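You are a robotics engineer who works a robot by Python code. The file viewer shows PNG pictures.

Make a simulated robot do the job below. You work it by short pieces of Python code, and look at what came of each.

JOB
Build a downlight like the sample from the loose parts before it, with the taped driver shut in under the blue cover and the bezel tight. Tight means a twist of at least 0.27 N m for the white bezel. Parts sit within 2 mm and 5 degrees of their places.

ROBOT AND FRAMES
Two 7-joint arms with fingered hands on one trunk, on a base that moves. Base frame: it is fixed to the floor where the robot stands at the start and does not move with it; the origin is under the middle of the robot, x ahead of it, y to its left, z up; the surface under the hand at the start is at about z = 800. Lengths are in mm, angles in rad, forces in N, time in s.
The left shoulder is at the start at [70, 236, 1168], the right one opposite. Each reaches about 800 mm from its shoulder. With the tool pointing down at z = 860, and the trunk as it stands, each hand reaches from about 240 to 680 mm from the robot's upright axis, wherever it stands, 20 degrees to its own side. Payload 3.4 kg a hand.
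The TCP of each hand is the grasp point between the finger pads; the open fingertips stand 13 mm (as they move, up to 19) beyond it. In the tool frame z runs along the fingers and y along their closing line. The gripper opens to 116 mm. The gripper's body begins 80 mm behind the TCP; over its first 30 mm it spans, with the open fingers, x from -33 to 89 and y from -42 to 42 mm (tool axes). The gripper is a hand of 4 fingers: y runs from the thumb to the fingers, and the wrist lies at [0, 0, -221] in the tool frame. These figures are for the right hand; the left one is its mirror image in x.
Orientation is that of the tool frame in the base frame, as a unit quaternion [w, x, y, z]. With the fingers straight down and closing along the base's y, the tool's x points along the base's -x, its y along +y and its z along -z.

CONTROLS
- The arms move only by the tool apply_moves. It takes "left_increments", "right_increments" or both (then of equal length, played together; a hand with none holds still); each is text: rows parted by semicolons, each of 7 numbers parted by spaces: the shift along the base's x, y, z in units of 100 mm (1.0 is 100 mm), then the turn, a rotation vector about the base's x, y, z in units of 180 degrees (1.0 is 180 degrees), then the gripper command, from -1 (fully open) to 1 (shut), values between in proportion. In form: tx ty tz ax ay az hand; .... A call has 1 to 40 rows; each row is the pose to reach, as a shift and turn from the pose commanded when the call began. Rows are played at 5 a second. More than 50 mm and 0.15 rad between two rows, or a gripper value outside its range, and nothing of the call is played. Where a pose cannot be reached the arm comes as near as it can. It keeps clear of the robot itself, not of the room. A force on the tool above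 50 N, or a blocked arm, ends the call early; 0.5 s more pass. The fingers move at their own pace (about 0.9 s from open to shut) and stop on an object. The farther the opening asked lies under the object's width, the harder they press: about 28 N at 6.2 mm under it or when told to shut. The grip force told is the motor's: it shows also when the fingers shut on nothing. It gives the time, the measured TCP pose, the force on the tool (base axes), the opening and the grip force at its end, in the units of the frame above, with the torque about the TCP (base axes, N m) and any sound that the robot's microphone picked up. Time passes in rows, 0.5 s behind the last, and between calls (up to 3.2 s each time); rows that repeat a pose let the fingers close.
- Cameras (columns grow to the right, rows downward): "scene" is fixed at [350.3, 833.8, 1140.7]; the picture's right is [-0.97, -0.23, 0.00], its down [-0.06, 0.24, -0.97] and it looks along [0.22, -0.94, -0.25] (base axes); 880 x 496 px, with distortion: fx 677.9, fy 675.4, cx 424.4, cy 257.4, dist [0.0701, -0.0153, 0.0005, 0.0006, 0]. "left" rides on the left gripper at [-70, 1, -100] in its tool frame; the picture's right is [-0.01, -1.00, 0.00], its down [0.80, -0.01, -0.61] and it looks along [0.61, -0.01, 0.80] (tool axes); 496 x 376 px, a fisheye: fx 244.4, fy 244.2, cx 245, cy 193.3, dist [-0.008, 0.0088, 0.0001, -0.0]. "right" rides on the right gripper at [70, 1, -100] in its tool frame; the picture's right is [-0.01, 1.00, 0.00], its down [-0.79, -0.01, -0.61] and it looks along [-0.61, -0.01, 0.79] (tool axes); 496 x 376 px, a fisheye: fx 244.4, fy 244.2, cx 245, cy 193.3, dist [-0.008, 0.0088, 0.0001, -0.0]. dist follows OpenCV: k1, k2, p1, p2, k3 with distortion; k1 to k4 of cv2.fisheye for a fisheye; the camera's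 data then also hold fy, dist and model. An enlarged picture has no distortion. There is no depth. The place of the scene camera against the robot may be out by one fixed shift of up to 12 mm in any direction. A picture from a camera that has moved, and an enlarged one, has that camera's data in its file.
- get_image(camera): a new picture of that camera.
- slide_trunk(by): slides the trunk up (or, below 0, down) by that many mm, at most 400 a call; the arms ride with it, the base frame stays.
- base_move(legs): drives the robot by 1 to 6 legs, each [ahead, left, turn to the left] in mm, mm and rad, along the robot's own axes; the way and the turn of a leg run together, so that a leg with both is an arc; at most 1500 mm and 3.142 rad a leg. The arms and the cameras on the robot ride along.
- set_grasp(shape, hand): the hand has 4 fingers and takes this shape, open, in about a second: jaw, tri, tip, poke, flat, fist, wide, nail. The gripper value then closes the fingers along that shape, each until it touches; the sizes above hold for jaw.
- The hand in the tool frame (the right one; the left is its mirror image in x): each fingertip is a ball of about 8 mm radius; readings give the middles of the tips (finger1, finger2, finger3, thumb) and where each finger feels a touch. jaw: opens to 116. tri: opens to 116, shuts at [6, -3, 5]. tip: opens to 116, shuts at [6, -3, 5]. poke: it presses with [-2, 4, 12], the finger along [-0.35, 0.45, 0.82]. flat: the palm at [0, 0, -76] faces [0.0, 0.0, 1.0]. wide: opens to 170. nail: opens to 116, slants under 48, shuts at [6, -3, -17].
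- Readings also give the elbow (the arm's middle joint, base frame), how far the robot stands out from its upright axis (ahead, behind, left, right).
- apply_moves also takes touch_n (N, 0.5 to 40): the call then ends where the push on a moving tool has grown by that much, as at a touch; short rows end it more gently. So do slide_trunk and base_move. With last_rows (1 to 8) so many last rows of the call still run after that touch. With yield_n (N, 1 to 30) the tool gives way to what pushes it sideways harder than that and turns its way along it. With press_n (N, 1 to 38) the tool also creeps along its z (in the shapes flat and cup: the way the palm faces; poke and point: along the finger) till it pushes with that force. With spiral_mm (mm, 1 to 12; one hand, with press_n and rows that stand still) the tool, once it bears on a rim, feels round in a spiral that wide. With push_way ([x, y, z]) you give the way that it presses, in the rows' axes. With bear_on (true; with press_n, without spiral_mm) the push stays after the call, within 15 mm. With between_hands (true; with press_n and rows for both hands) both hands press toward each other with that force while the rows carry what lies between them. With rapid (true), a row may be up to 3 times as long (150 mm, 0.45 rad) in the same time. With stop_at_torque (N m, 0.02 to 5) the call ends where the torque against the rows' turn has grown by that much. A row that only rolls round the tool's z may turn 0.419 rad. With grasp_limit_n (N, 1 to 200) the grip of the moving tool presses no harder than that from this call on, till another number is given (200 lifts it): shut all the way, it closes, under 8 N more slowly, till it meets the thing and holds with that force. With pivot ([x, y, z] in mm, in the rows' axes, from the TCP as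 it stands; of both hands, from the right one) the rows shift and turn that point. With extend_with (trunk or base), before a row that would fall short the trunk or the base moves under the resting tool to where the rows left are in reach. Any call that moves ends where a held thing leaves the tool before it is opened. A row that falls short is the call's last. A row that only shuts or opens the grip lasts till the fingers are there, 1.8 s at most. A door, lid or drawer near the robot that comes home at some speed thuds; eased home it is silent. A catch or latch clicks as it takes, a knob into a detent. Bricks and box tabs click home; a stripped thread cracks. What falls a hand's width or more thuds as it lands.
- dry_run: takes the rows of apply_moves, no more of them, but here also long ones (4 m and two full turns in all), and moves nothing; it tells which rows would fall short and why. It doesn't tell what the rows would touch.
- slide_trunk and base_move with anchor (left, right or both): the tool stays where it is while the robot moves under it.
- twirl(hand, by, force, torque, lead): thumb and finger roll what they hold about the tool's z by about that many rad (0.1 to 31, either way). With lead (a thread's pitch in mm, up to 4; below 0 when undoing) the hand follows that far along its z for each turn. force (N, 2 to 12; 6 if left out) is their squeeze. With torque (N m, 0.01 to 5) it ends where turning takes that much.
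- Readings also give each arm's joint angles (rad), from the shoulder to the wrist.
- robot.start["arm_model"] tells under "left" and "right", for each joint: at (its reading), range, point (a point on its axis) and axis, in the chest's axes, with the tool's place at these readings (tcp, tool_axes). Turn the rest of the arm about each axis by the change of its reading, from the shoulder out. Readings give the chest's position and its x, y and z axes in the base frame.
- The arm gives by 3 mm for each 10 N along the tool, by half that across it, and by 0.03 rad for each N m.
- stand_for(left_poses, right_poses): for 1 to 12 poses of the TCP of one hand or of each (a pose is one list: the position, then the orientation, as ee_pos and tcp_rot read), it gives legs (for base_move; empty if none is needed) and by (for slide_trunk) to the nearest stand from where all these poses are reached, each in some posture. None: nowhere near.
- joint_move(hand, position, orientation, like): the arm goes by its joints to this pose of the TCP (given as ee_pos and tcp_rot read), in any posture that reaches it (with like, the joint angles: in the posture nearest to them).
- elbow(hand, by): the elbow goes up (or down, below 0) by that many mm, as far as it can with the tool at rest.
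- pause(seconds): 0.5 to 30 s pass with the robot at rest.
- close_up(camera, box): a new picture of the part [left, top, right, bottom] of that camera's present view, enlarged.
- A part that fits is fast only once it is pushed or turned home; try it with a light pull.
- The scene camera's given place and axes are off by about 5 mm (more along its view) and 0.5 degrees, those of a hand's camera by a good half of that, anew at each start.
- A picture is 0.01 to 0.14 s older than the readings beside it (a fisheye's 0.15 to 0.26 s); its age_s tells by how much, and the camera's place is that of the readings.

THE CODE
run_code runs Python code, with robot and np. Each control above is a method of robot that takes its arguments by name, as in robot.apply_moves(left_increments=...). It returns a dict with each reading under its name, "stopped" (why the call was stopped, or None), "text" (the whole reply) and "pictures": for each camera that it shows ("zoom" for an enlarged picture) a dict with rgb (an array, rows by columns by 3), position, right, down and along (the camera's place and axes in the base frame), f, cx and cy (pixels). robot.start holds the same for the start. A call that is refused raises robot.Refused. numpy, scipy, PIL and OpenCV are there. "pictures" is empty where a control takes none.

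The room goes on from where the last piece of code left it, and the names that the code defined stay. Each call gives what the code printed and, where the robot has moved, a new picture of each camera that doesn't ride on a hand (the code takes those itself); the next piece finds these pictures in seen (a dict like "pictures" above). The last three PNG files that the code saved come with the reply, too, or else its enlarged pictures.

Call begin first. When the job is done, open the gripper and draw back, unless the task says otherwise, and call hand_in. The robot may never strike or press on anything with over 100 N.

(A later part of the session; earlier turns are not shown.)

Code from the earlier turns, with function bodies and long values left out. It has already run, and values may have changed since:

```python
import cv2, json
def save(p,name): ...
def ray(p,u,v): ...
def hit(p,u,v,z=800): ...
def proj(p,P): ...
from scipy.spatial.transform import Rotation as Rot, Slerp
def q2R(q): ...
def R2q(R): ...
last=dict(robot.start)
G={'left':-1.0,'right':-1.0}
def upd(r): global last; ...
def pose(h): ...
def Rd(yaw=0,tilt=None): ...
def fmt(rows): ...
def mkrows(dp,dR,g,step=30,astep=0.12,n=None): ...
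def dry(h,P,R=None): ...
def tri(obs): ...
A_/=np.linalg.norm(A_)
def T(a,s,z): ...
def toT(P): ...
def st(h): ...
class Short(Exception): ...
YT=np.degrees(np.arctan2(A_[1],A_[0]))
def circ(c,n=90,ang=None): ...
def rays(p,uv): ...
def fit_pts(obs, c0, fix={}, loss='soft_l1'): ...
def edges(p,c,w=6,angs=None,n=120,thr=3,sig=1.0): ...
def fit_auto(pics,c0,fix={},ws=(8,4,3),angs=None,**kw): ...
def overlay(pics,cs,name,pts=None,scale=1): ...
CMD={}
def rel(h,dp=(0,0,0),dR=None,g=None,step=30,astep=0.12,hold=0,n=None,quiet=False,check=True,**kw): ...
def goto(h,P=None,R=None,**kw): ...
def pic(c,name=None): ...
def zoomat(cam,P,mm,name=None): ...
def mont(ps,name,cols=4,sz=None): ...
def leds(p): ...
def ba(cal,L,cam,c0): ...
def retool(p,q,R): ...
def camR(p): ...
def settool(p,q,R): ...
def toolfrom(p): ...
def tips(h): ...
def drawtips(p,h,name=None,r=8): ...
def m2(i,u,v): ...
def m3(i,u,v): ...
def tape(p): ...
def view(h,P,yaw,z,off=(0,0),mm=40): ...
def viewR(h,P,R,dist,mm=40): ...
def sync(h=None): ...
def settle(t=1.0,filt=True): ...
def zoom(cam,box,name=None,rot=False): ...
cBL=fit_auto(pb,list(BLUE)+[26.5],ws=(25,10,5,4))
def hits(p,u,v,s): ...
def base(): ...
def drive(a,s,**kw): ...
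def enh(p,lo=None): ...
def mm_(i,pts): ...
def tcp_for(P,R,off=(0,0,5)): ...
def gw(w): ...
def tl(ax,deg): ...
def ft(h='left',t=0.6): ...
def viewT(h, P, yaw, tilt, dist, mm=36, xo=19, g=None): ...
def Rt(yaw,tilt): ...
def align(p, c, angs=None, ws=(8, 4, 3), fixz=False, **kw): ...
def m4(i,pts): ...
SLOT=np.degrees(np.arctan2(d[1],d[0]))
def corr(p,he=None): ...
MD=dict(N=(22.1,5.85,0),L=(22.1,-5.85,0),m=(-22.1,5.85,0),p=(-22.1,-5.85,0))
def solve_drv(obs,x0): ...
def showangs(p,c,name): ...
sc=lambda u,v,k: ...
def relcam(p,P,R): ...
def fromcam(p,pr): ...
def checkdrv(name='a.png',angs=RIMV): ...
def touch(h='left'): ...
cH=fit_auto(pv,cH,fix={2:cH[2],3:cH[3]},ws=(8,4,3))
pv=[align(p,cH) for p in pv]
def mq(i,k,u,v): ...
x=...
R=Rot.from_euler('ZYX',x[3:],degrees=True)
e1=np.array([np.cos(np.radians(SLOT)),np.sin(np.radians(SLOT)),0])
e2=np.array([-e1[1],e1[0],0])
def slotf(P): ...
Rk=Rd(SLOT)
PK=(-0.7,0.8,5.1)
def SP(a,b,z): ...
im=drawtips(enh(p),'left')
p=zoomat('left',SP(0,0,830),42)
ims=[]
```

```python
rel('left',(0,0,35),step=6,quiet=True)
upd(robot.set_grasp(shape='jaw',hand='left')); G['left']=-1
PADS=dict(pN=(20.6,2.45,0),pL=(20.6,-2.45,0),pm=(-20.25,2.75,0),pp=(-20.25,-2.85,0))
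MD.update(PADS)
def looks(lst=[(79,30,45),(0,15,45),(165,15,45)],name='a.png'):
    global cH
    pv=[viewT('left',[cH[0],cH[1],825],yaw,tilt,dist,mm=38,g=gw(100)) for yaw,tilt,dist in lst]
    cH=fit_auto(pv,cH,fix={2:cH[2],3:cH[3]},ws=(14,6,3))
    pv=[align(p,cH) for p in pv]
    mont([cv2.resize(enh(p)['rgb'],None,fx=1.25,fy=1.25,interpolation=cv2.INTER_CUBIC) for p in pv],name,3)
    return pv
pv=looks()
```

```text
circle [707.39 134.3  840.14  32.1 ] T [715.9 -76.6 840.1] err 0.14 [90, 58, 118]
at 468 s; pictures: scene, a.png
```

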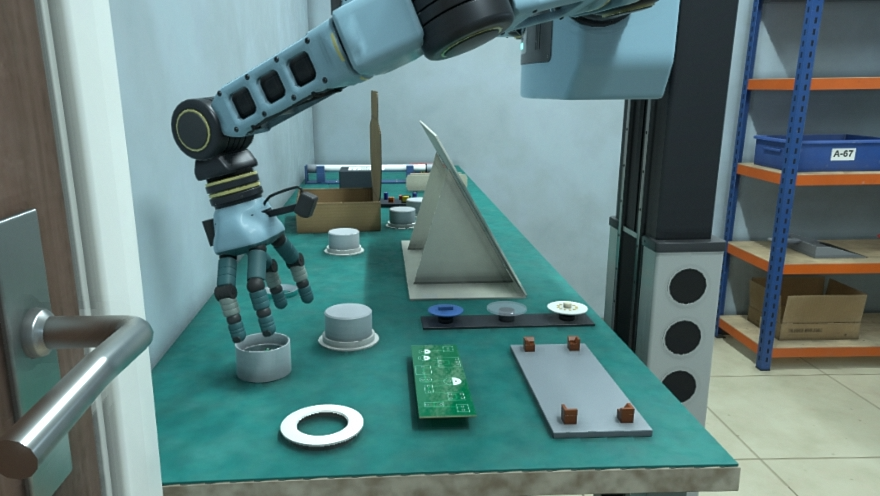

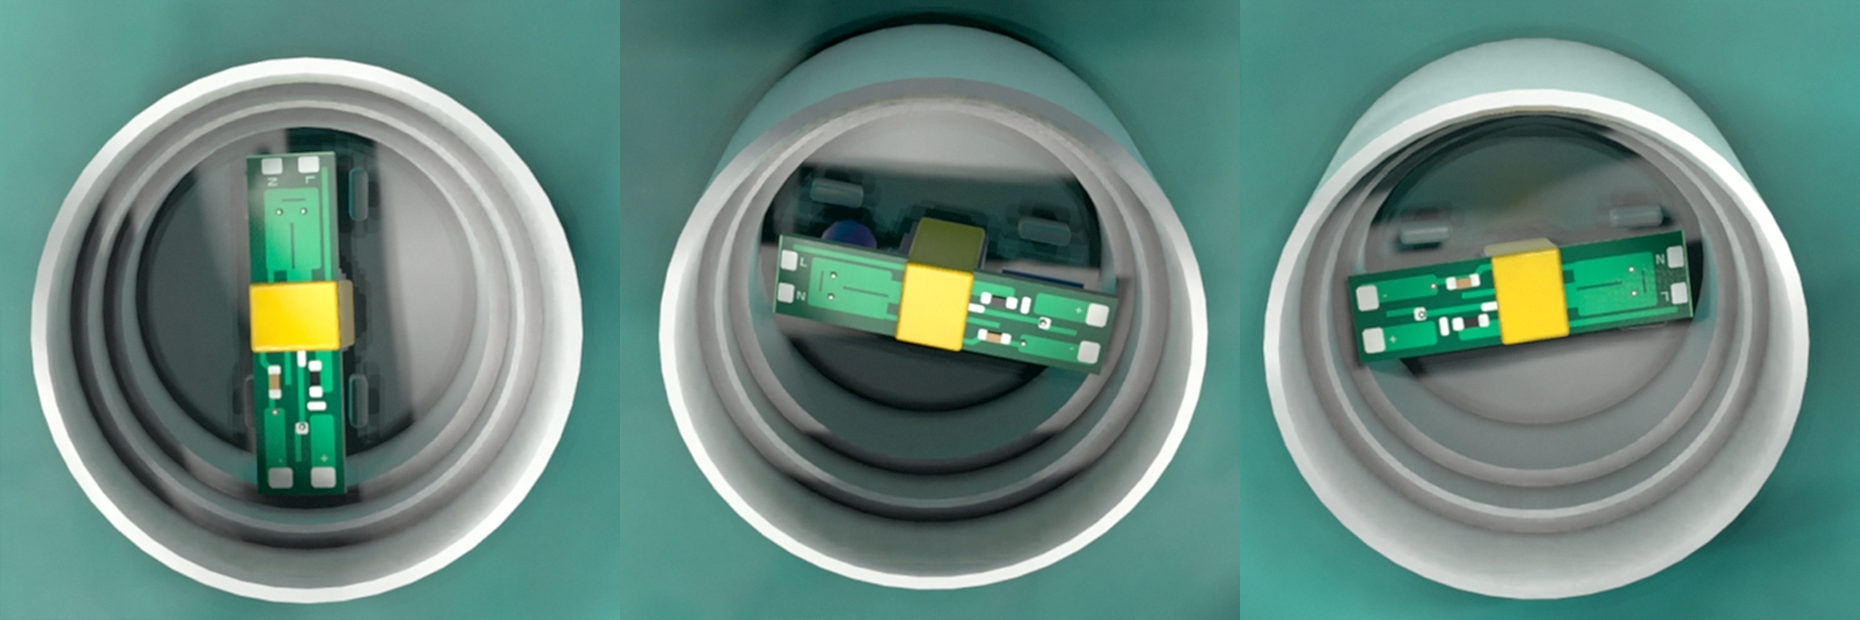

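```python
Rk=Rd(SLOT)
goto('left',tcp_for(SP(0,0,880),Rk),Rk,g=gw(80),quiet=True); settle()
goto('left',tcp_for(SP(0,0,826),Rk),Rk,step=10,quiet=True); settle()
rel('left',g=gw(40),hold=4,grasp_limit_n=12); settle()
def inhand(mm=36,off=(0,0,5)):
    q,R=CMD['left']; return zoomat('left',q+R.apply(off),mm)
ims=[enh(inhand())]
rel('left',(0,0,35),step=7,quiet=True); settle()
for a in (12,8,6):
    rel('left',dR=tl(e1,-a),astep=0.05,quiet=True); settle(); ims.append(enh(inhand()))
print(CMD['left'][1].apply([0,0,-1])@e2)
mont(ims,'a.png',4)
```

```text
left pos [707.6 135.9 830.5] z [-0.001  0.001 -1.   ] y [-0.994 -0.106  0.001] F [-0.2, -0.4, -0.2] T [-0.01, 0.01, -0.05] w 48.5 gf 11.9 stop None
   ! left_touch: [[-15.6, 26.4, 4.6], [15.7, 26.2, 5.1], [16.5, -27.8, 5.3], [-15.4, -27.8, 4.6]]
0.4374657722312898
at 487 s; pictures: scene, a.png
```

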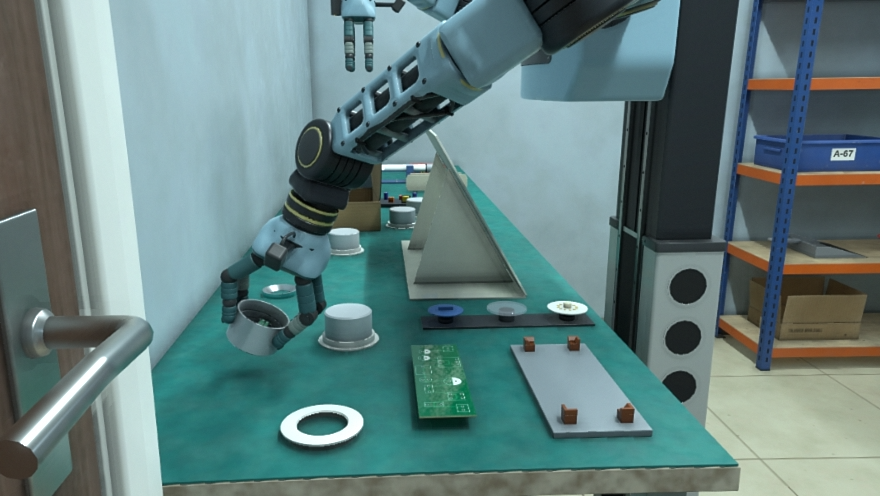

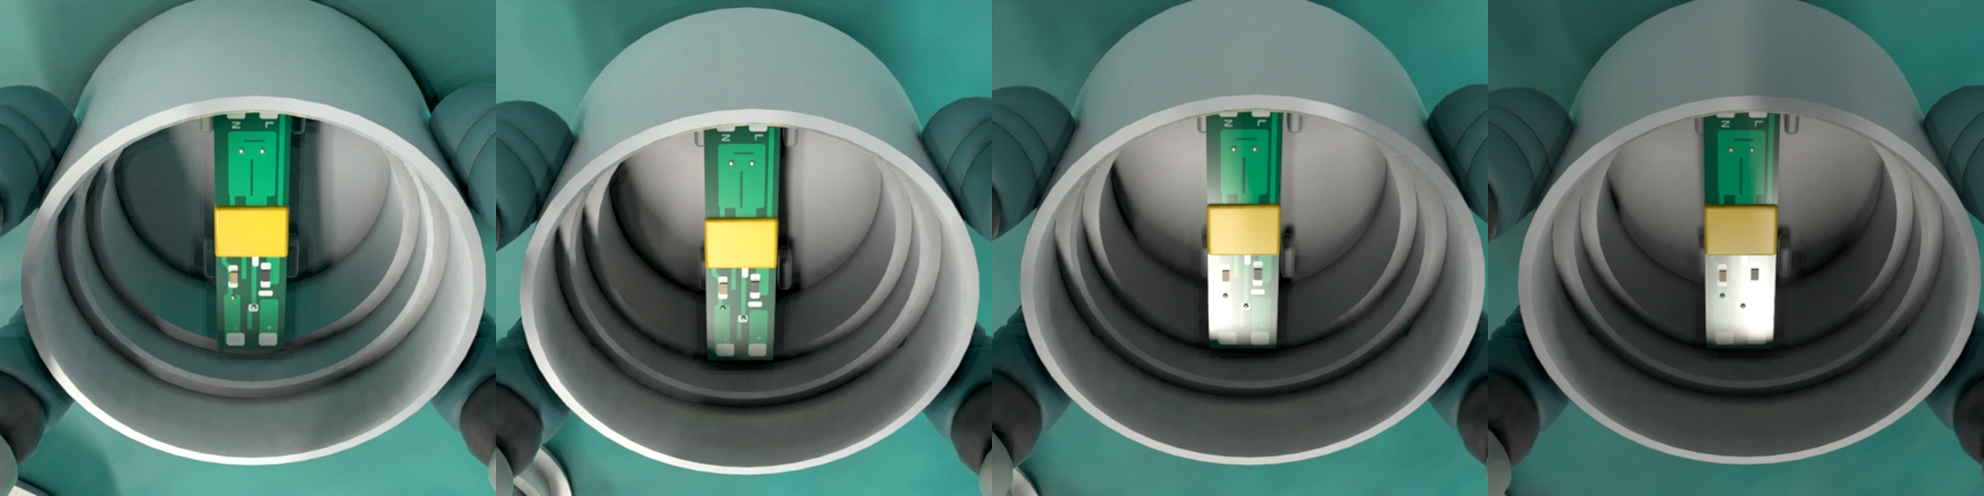

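```python
goto('left',None,Rk,astep=0.05,quiet=True)
goto('left',tcp_for(SP(0,0,830),Rk),Rk,step=7,quiet=True); settle()
for i in range(10):
    rel('left',(0,0,-0.8),quiet=True); f,_=ft()
    if f[2]>0.5: break
print(i,f,CMD['left'][0])
rel('left',g=gw(80),hold=3,quiet=True)
rel('left',(0,0,50),step=10,quiet=True)
pv=looks()
```

```text
6 [-0.35  0.32  0.99] [707.35785012 134.27942245 829.43      ]
circle [707.74 134.34 840.14  32.1 ] T [716.3 -76.7 840.1] err 0.11 [120, 119, 119]
at 520 s; pictures: scene, a.png
```

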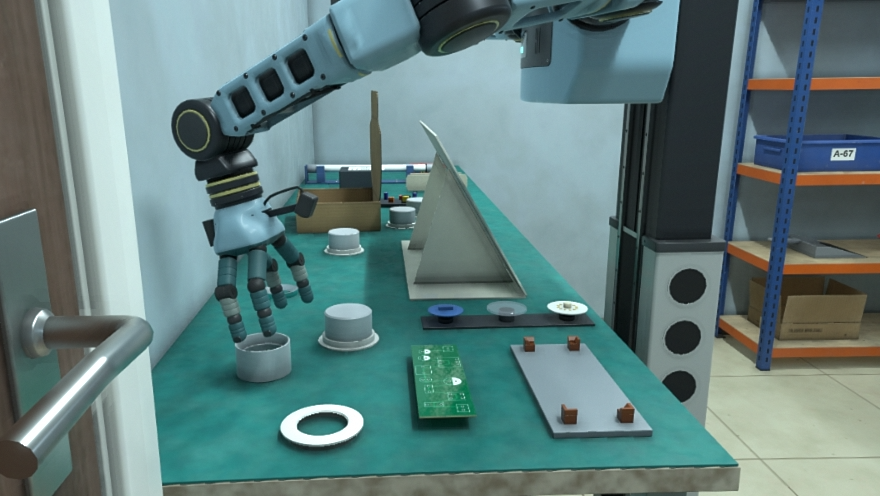

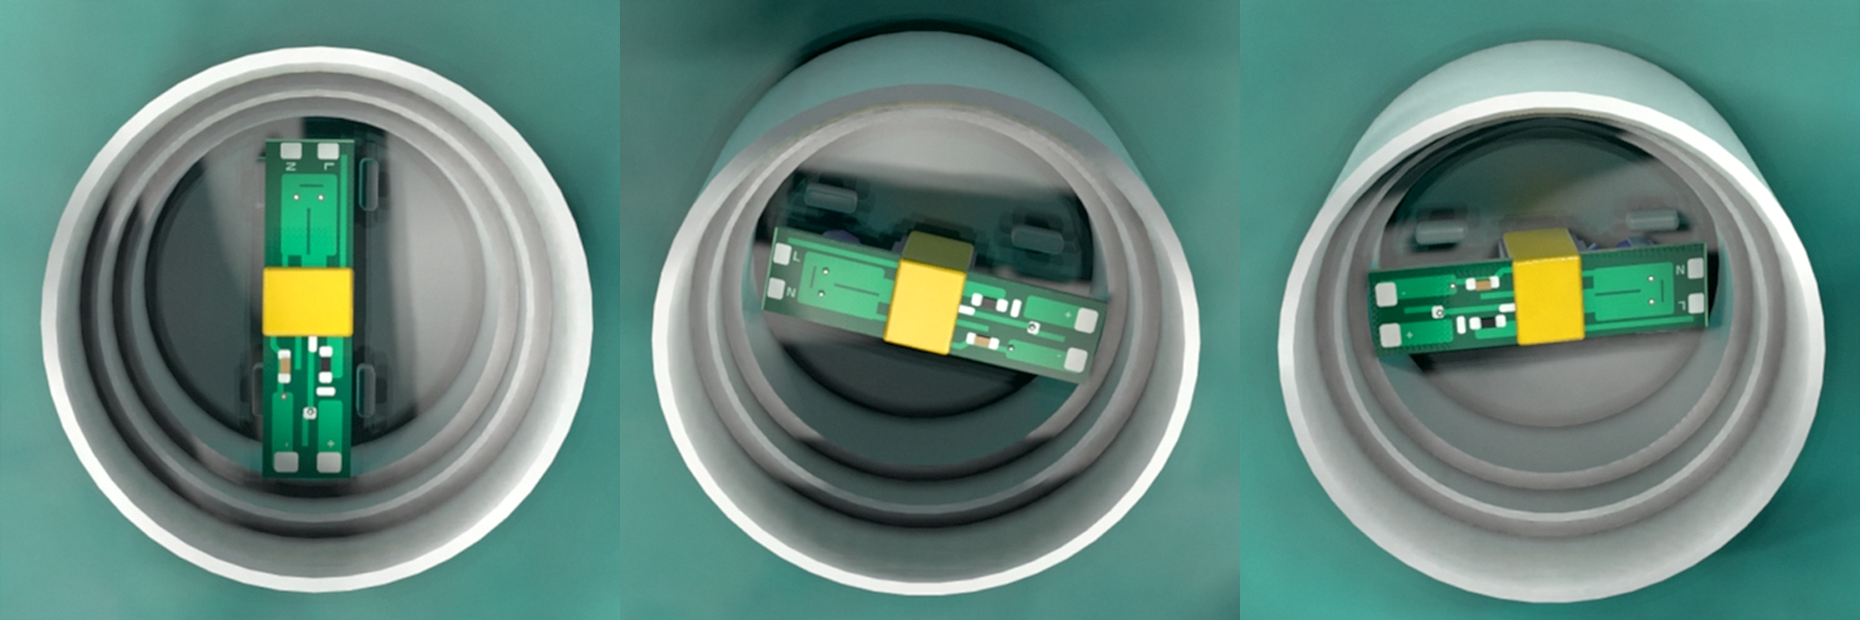

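```python
def mq(i,k,u,v): return (pv[i],k,*sc(u-620*i,v,1.25),1)
x=solve_drv([mq(0,'N',266,140),mq(0,'L',353,139),mq(0,'m',263,478),mq(0,'p',350,478),mq(0,'pN',291,150),mq(0,'pL',328,151),mq(0,'pm',286,461),mq(0,'pp',329,462),
 mq(1,'L',777,228),mq(1,'N',763,309),mq(1,'p',1107,299),mq(1,'m',1085,383),mq(1,'pL',782,253),mq(1,'pN',776,288),mq(1,'pp',1086,321),mq(1,'pm',1077,359),
 mq(2,'N',1705,242),mq(2,'L',1707,326),mq(2,'m',1368,271),mq(2,'p',1374,359),mq(2,'pN',1696,267),mq(2,'pL',1696,303),mq(2,'pm',1386,293),mq(2,'pp',1390,335)],[cH[0],cH[1],818,96,0,0])
R=Rot.from_euler('ZYX',x[3:],degrees=True)
for k in 'NLmp': P=x[:3]+R.apply(MD[k]); print(k,slotf(P),np.hypot(*slotf(P)[:2]).round(1),'bottom',slotf(P+R.apply([0,0,-13.5])))
print(slotf(x[:3]))
def mt(i,u,v): return (pv[i],*sc(u-620*i,v,1.25))
for o in ([mt(0,369,185),mt(1,831,198)],[mt(0,367,390),mt(1,1038,239)],[mt(0,258,390),mt(2,1441,234)]):
    X,r=tri(o); print(slotf(X),r)
```

```text
drv [ -0.77  -1.21 818.37] yaw,pitch,roll [95.19  6.24 -1.58] res [-1.1  0.   0.6  1.2 -0.3 -1.4  1.2 -0.8 -0.5  1.3 -0.2  0.7  0.2  1.1 -0.2  0.6 -1.1 -0.8 -0.9  0.1 -0.9  2.3 -0.7 -0.3  0.5  0.6  0.6  0.1  0.3 -0.9 -0.7
 -0.4 -0.2  0.1 -0.1  0.4  0.4  0.8  3.  -1.2 -1.4  0.8 -0.6  0.3 -0.6  0.6 -0.4 -0.3]
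N [ 20.9   6.4 815.8] 21.9 bottom [ 19.4   6.1 802.4]
L [ 20.8  -5.3 816.1] 21.5 bottom [ 19.3  -5.6 802.7]
m [-23.    7.  820.6] 24.0 bottom [-24.5   6.7 807.2]
p [-23.2  -4.6 820.9] 23.7 bottom [-24.6  -5.  807.5]
[ -1.1   0.9 818.4]
[ 14.3  -7.7 806.1] [0. 0.]
[-14.6  -7.4 806.3] [0.1 0.1]
[-14.3   7.9 807.5] [0.2 0.2]
at 520 s; pictures: none, as the robot has not moved
```

```python
def grip_housing():
    goto('left',tcp_for(SP(0,0,880),Rk),Rk,g=gw(80),quiet=True); settle()
    goto('left',tcp_for(SP(0,0,826),Rk),Rk,step=10,g=gw(62),quiet=True); settle()
    rel('left',g=gw(40),hold=5,grasp_limit_n=6,quiet=True); rel('left',hold=1,grasp_limit_n=12); settle()
def put_housing():
    goto('left',None,Rk,astep=0.05,quiet=True)
    goto('left',tcp_for(SP(0,0,828),Rk),Rk,step=7,quiet=True); settle()
    for i in range(10):
        rel('left',(0,0,-0.8),quiet=True); f,_=ft()
        if f[2]>0.5: break
    print(i,f,CMD['left'][0])
    rel('left',g=gw(80),hold=3,quiet=True)
    rel('left',(0,0,50),step=10,quiet=True)
grip_housing()
ims=[enh(inhand())]
rel('left',(0,0,35),step=7,quiet=True); settle()
for a in (12,6,5):
    rel('left',dR=tl(e2,a)*tl(e1,a*0.3),astep=0.05,quiet=True); settle(); ims.append(enh(inhand()))
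mont(ims,'a.png',4)
```

```text
left pos [707.3 133.3 830.5] z [ 0.002 -0.004 -1.   ] y [-0.994 -0.106 -0.001] F [-0.7, 0.4, -0.2] T [0.01, -0.02, 0.0] w 48.2 gf 12.1 stop None
   ! left_touch: [[-17.1, 27.0, 4.3], [14.6, 28.0, 4.3], [17.4, -27.5, 4.4], [-15.4, -27.3, 3.8]]
at 538 s; pictures: scene, a.png
```

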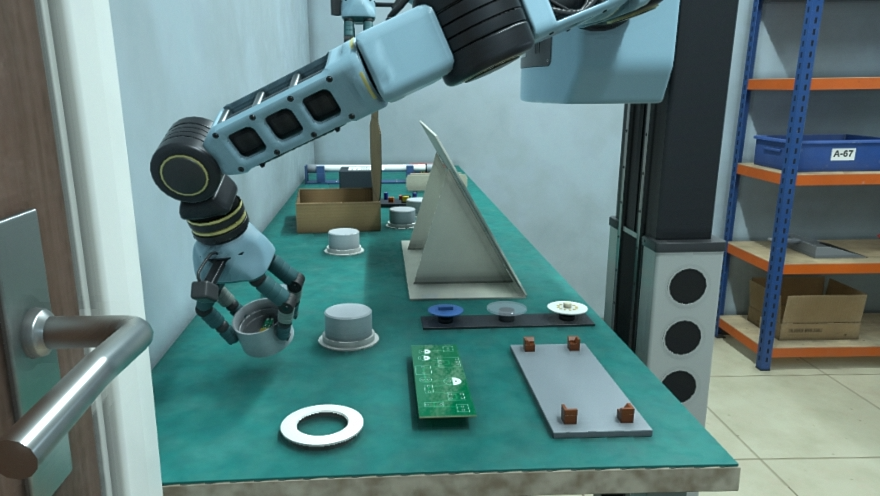

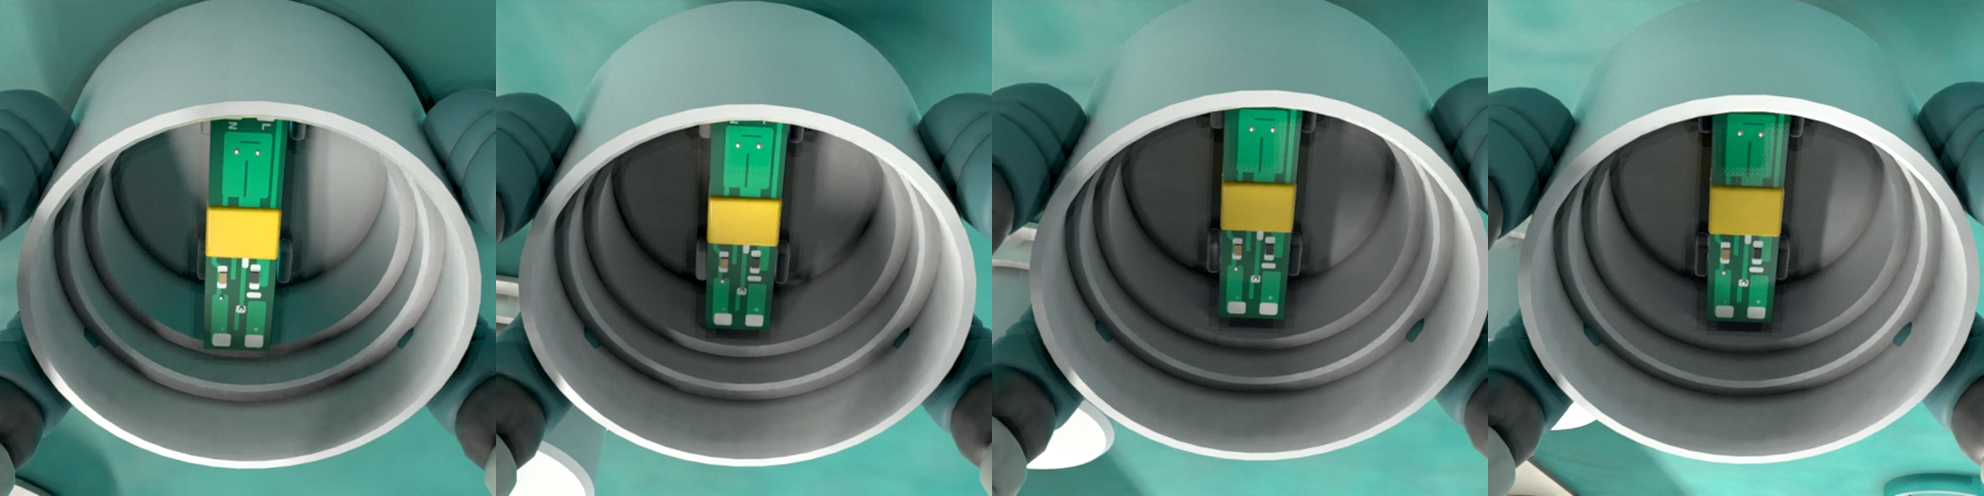

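```python
put_housing()
pv=looks()
```

```text
4 [-0.12  0.25  1.34] [707.84199212 134.34494645 828.95      ]
circle [708.33 133.81 840.14  32.1 ] T [716.7 -77.4 840.1] err 0.13 [120, 119, 31]
at 567 s; pictures: scene, a.png
```

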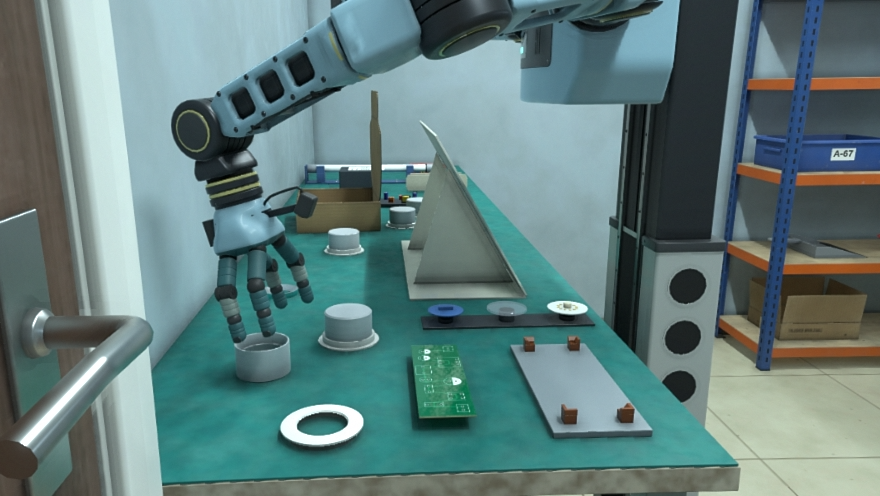

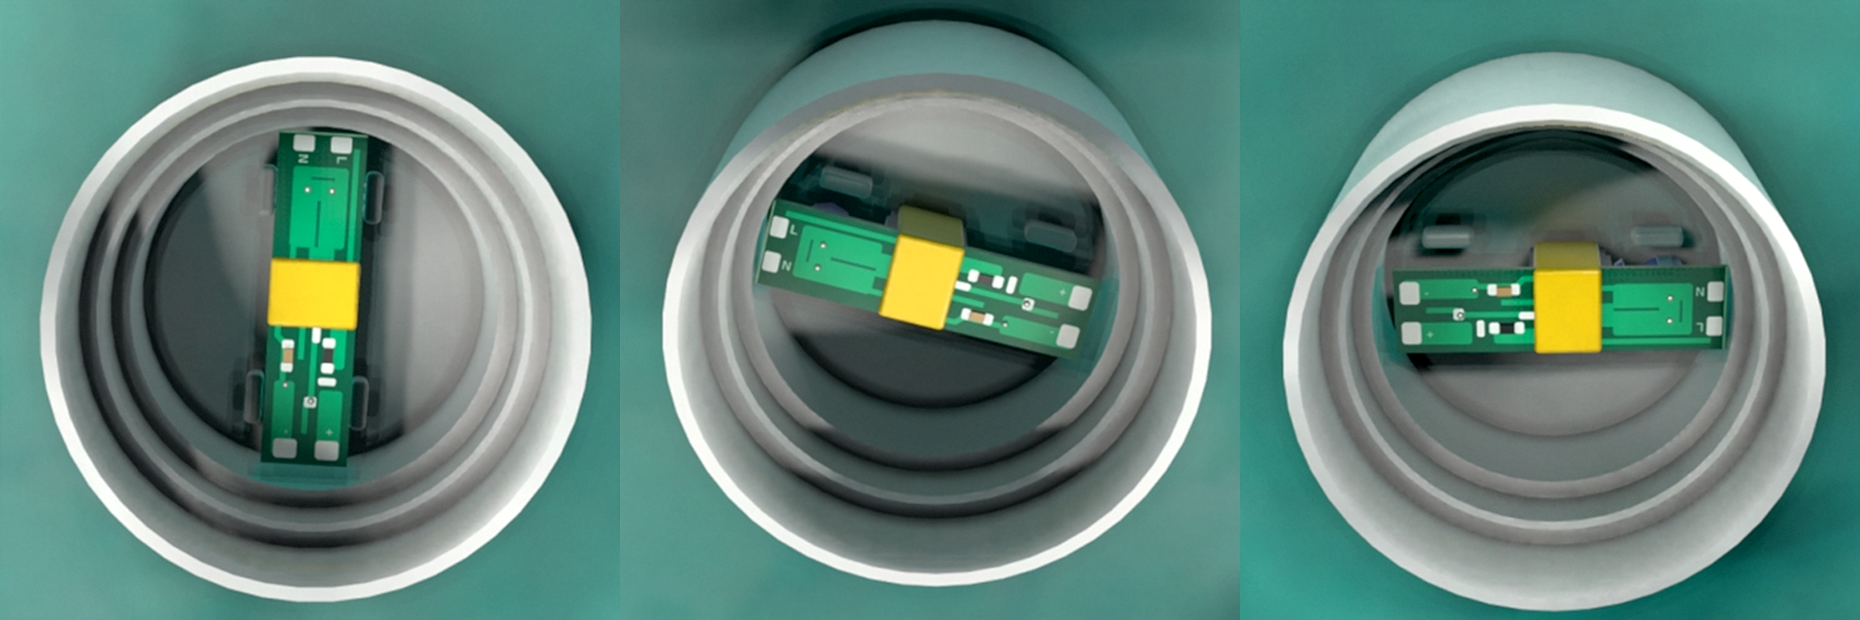

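```python
x=solve_drv([mq(0,'N',279,131),mq(0,'L',366,135),mq(0,'m',261,463),mq(0,'p',346,467),mq(0,'pN',303,143),mq(0,'pL',341,145),mq(0,'pm',284,448),mq(0,'pp',326,450),
 mq(1,'L',774,200),mq(1,'N',756,283),mq(1,'p',1101,276),mq(1,'m',1075,359),mq(1,'pL',779,227),mq(1,'pN',771,262),mq(1,'pp',1079,298),mq(1,'pm',1067,336),
 mq(2,'N',1727,264),mq(2,'L',1724,350),mq(2,'m',1393,268),mq(2,'p',1395,353),mq(2,'pN',1715,291),mq(2,'pL',1714,326),mq(2,'pm',1409,293),mq(2,'pp',1410,334)],[cH[0],cH[1],818,96,0,0])
tb=[hit(pv[0],*sc(u,v,1.25),806.3) for u,v in [(268,190),(374,197),(254,397),(360,403)]]
d=(tb[0]+tb[1]-tb[2]-tb[3])/2; SLOT=np.degrees(np.arctan2(d[1],d[0])); print('slot',SLOT)
e1=np.array([np.cos(np.radians(SLOT)),np.sin(np.radians(SLOT)),0]); e2=np.array([-e1[1],e1[0],0])
print([slotf(t) for t in tb])
R=Rot.from_euler('ZYX',x[3:],degrees=True)
for k in 'NLmp': P=x[:3]+R.apply(MD[k]); print(k,slotf(P),np.hypot(*slotf(P)[:2]).round(1),'bottom',slotf(P+R.apply([0,0,-13.5])))
print(slotf(x[:3]))
```

```text
drv [ -0.13   0.99 816.36] yaw,pitch,roll [92.4  -0.48 -0.99] res [-0.9 -0.2  1.   0.5  0.1 -2.   1.5 -1.4  0.2  0.5 -0.3  0.6  0.6  0.2  0.3  0.5 -0.1  0.3 -0.5 -0.1 -0.9  3.5 -0.5  0.1  0.5  0.4  0.6  0.   0.8 -0.3  0.7
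 -0.4 -0.8  1.6 -0.4 -0.6  0.4  1.8  2.4  0.2 -0.7 -0.2 -0.7 -0.3 -0.4 -0.5  0.4 -1.5]
slot 91.65986292480991
[array([ 14.7,   7.2, 806.3]), array([ 14.7,  -7.5, 806.3]), array([-14.5,   7.3, 806.3]), array([-14.4,  -7.6, 806.3])]
N [ 23.    6.2 816.4] 23.8 bottom [ 23.1   6.  802.9]
L [ 23.2  -5.5 816.6] 23.8 bottom [ 23.3  -5.7 803.1]
m [-21.2   5.7 816.1] 22.0 bottom [-21.1   5.4 802.6]
p [-21.   -6.  816.3] 21.8 bottom [-20.9  -6.3 802.8]
[  1.    0.1 816.4]
at 567 s; pictures: none, as the robot has not moved
```

```python
xseat=x.copy()
Rk=Rd(SLOT)
goto('left',[cH[0],cH[1],900],Rk,quiet=True)
upd(robot.set_grasp(shape='poke',hand='left')); G['left']=-1
rel('left',g=0.8,hold=3,quiet=True); settle()
goto('left',tcp_for(SP(-17,2.5,850),Rk,PK),Rk,step=10,quiet=True); settle()
goto('left',tcp_for(SP(-17,2.5,829.5),Rk,PK),Rk,step=3,quiet=True); settle(); print(last['left_mean force'],touch())
ims=[enh(zoomat('left',SP(0,0,825),36))]
for i in range(10):
    rel('left',(0,0,-0.7),quiet=True); f,_=ft()
    print(slotf(CMD['left'][0]+Rk.apply(PK)),f,touch())
    if np.linalg.norm(f)>2: break
ims.append(enh(zoomat('left',SP(0,0,825),36))); mont(ims,'a.png')
rel('left',(0,0,35),step=6,quiet=True)
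```

```text
[-0.12, 0.02, -0.05] None
[-17.    2.4 828.9] [-0.04  0.1   0.15] None
[-17.    2.4 828.2] [ 0.12  0.28 -0.01] None
[-17.    2.4 827.5] [-0.34 -0.03  0.83] [None, None, None, [-1.6, -0.9, 16.1]]
[-17.    2.4 826.8] [-0.28  0.27  0.79] [None, None, None, [-2.0, -1.7, 15.6]]
[-17.    2.4 826.1] [-0.05  0.43  1.43] [None, None, None, [-1.7, -2.0, 16.0]]
[-17.    2.4 825.4] [-0.05 -0.3   3.17] [None, None, None, [-2.2, -0.5, 15.6]]
at 592 s; pictures: scene, a.png
```

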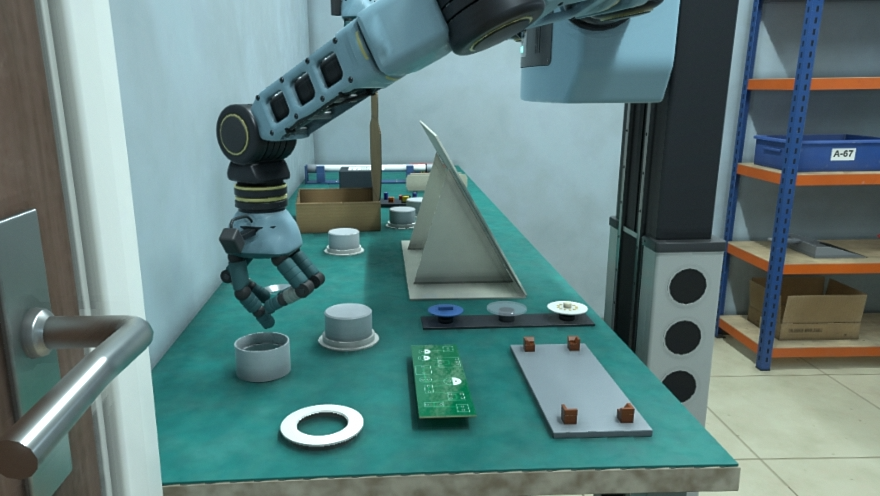

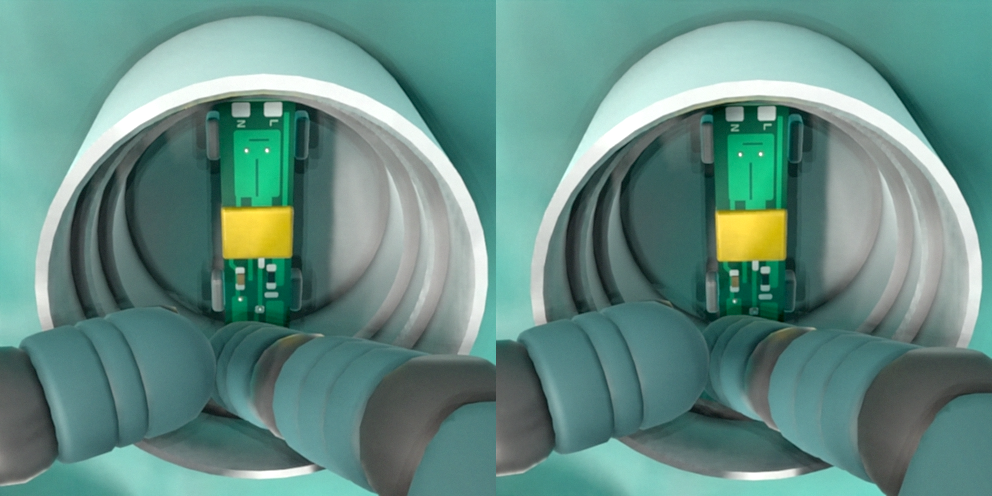

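```python
Pq=T(640,-40,0); Rn=Rd(YT+85)
goto('left',[Pq[0],Pq[1],900],Rn,quiet=True)
upd(robot.set_grasp(shape='nail',hand='left')); G['left']=-1
rel('left',g=gw(20),hold=3,quiet=True,grasp_limit_n=4)
goto('left',[Pq[0],Pq[1],815],Rn,step=12,quiet=True); settle()
sc_=[]
for w in (20,6,0):
    rel('left',g=gw(w),hold=3,quiet=True); settle(0.5); print(w,last['left_gripper_width'],last['left_fingertips'])
    sc_.append(zoomat('scene',CMD['left'][0]+[0,0,25],25))
    z0=CMD['left'][0][2]
    goto('left',[Pq[0],Pq[1],798],step=4,quiet=True)
    for i in range(10):
        rel('left',(0,0,-0.7),quiet=True); f,_=ft()
        if f[2]>1.5: break
    print(CMD['left'][0][2].round(1),f,touch())
    goto('left',[Pq[0],Pq[1],815],step=6,quiet=True)
mont(sc_,'a.png',2)
```

```text
20 19.6 [[-19.2, 18.0, -17.2], [20.0, 17.7, -17.0], [19.2, -18.1, -17.2], [-18.7, -17.8, -16.2]]
803.6 [-7.91  1.01 17.78] [None, None, [20.8, -53.5, -34.4], None]
6 5.8 [[-19.7, 10.9, -17.3], [19.3, 11.0, -16.8], [19.2, -11.7, -17.0], [-19.0, -10.4, -17.5]]
791.0 [-0.68  0.07  3.38] [[-18.7, 7.8, -8.3], [17.4, 8.1, -8.7], [18.0, -8.7, -8.6], None]
0 0.0 [[-18.6, 6.2, -18.8], [18.9, 7.0, -17.8], [18.5, -5.2, -17.9], [-18.9, -6.5, -16.6]]
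791.0 [-0.15  0.65  0.88] None
at 635 s; pictures: scene, a.png
```

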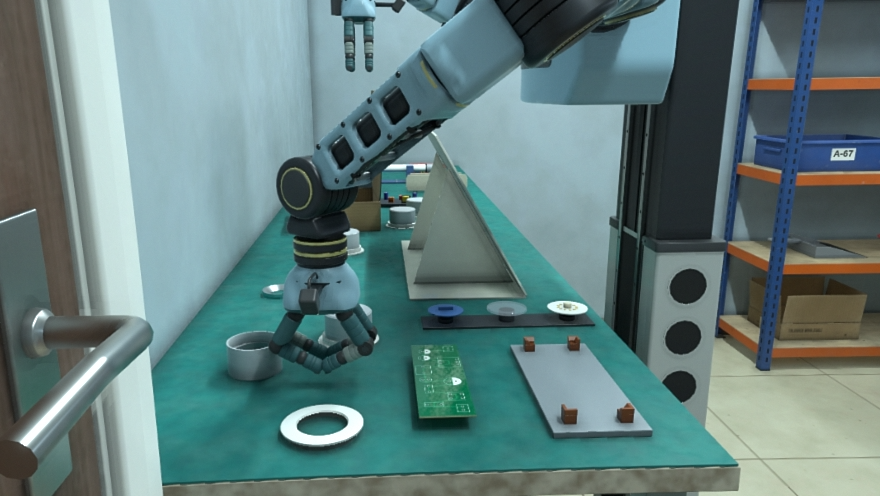

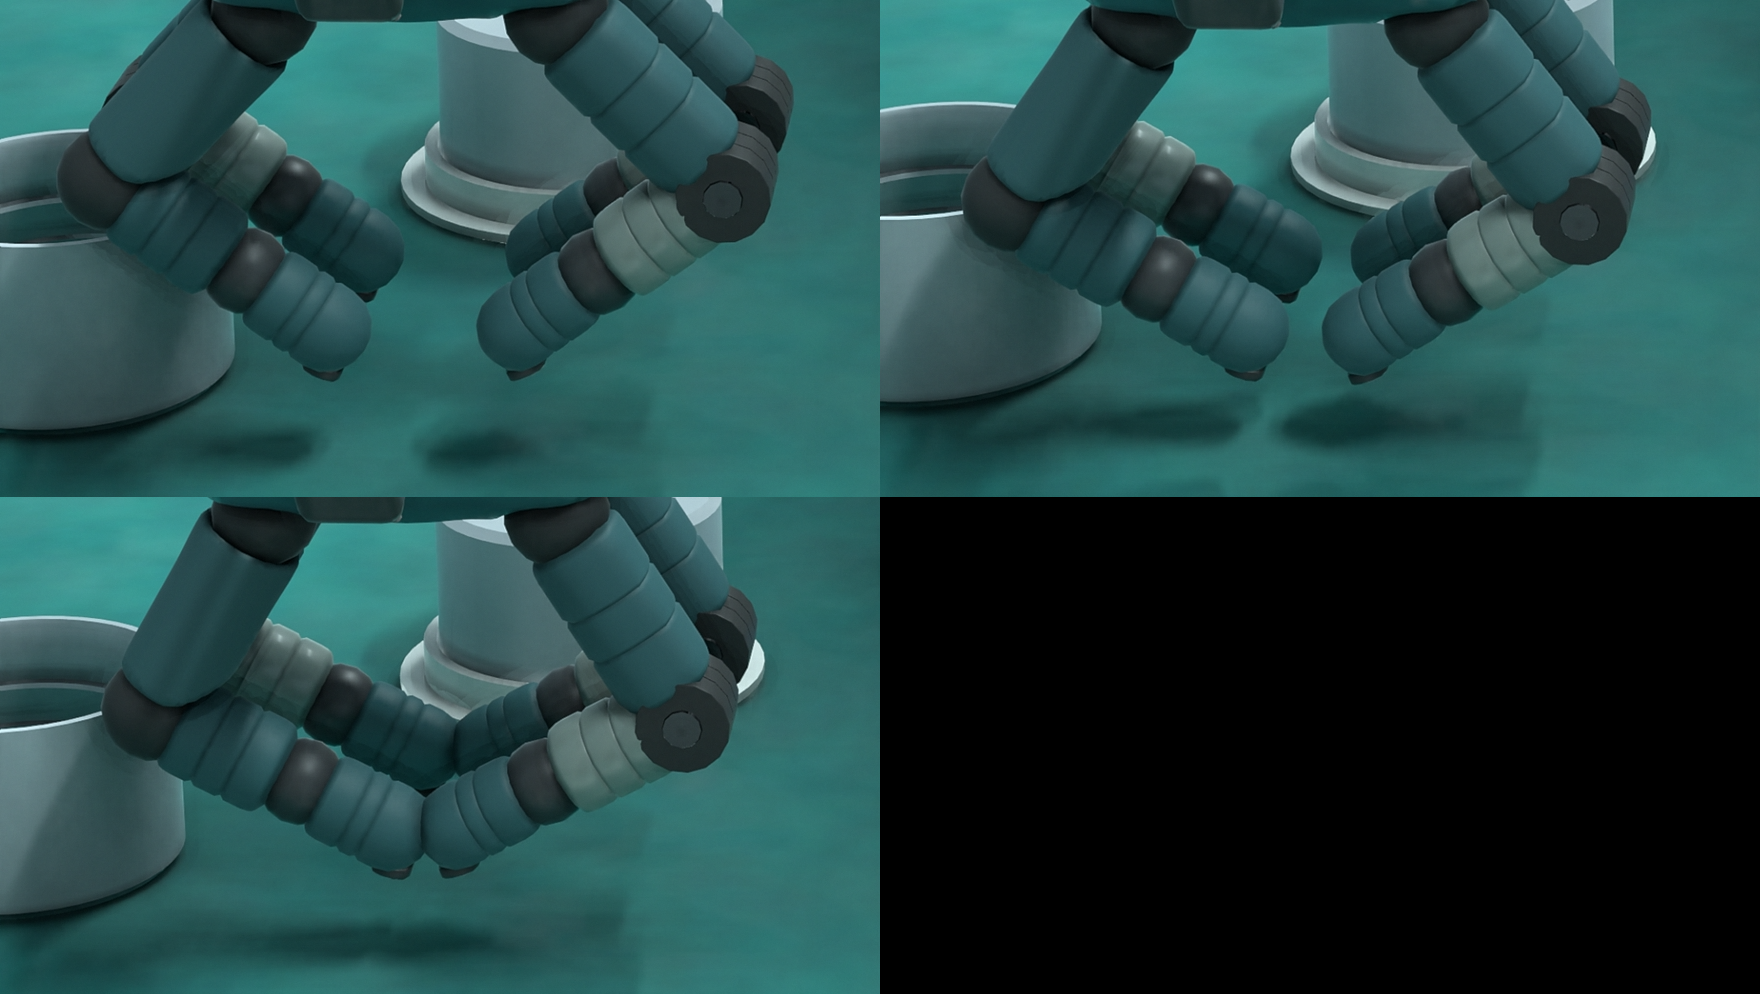

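```python
rel('left',(0,0,85),step=12,quiet=True)
upd(robot.set_grasp(shape='jaw',hand='left')); G['left']=-1
p=viewT('left',[cH[0]+10,cH[1],825],79,30,60,mm=55,g=gw(100))
c=fit_auto([p],[cH[0]+10,cH[1],cH[2],cH[3]],fix={2:cH[2],3:cH[3]},ws=(40,20,8,4)); overlay([p],[c],'b.png')
cH=c
pv=looks()
```

```text
circle [720.18 132.2  840.14  32.1 ] T [727.6 -82.3 840.1] err 0.0 [120]
circle [719.99 132.36 840.14  32.1 ] T [727.4 -82.1 840.1] err 0.12 [45, 62, 118]
at 654 s; pictures: scene, b.png, a.png
```

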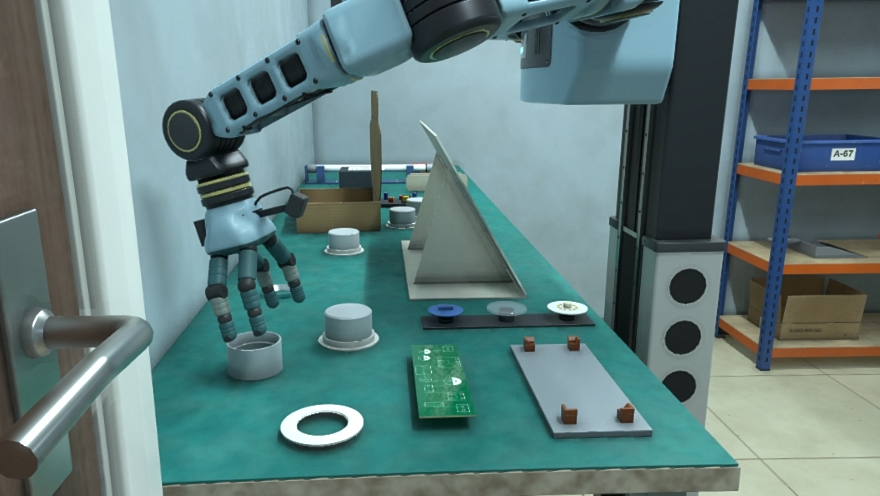

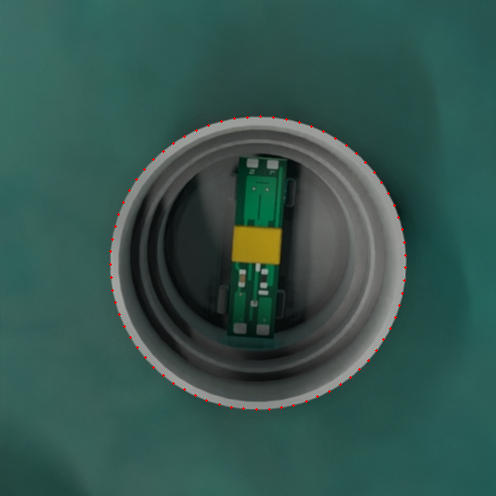

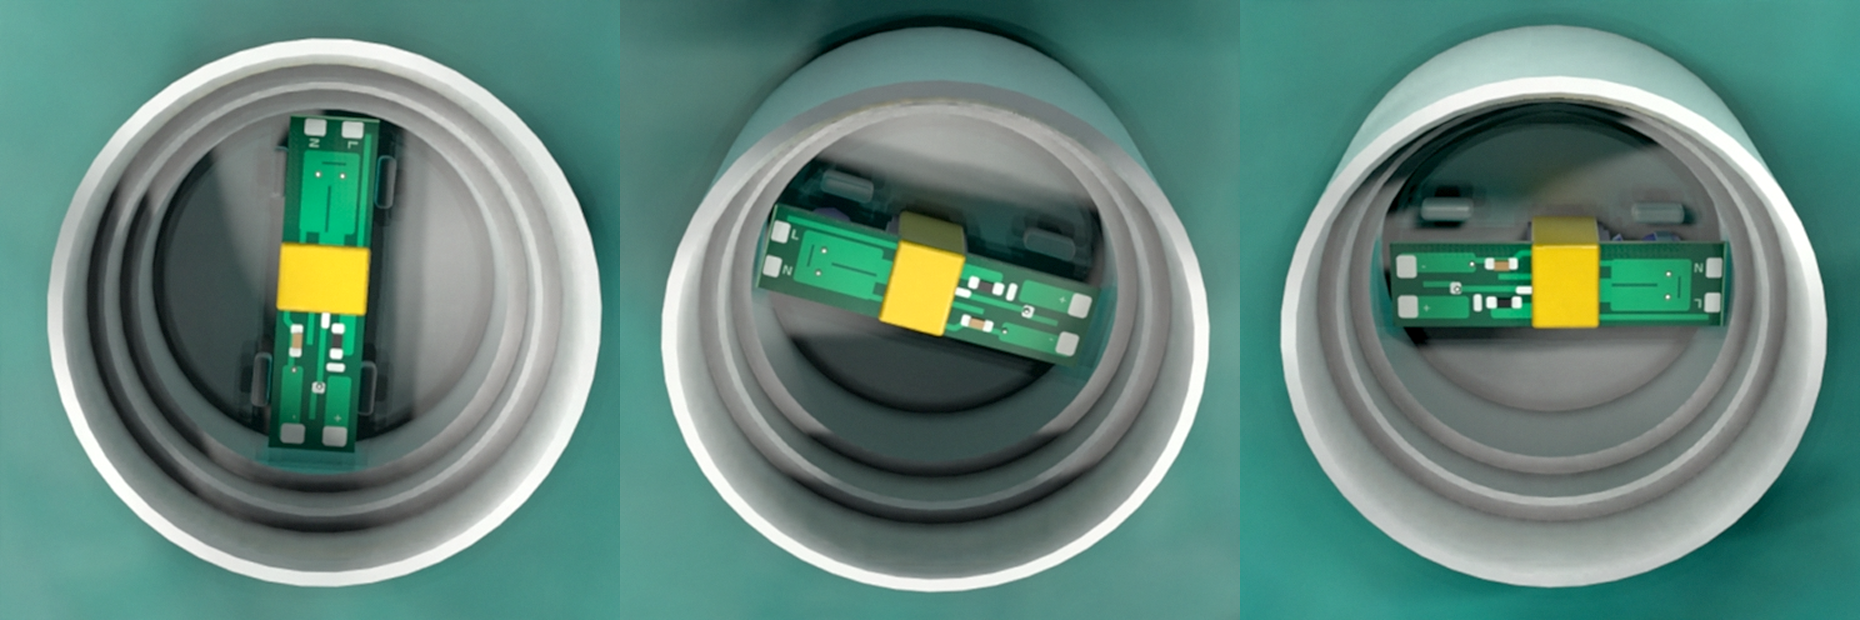

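```python
Rc=Rd(YT+180)
goto('left',T(680,-160,950),Rc,quiet=True)
r=drive(30,-380)
upd(robot.set_grasp(shape='nail',hand='left')); G['left']=-1
rel('left',g=gw(30),hold=3,quiet=True,grasp_limit_n=4)
NP=(-19,0,-17)
pb=[]
for z,da in ((890,0),(860,30),(850,3)):
    goto('left',tcp_for(np.array([cBL[0],cBL[1],z])+da*A_,Rc,NP),Rc,step=15,quiet=True); settle(1.2)
    pb.append(zoomat('left',cBL[:3],34))
overlay(pb,[cBL],'a.png'); showangs(pb[-1],cBL,'c.png')
zoomat('scene',cBL[:3]+[0,0,10],25,'b.png');
```

```text
base (array([  32.3, -379.9, 1266.6]), np.float64(0.30394668607097064)) stop None
left [ 499.4 -160.3  948.9] 100.1 0.1
right [ 427.8 -717.7 1175.5] 116.1 0.0
at 670 s; pictures: scene, a.png, c.png, b.png
```

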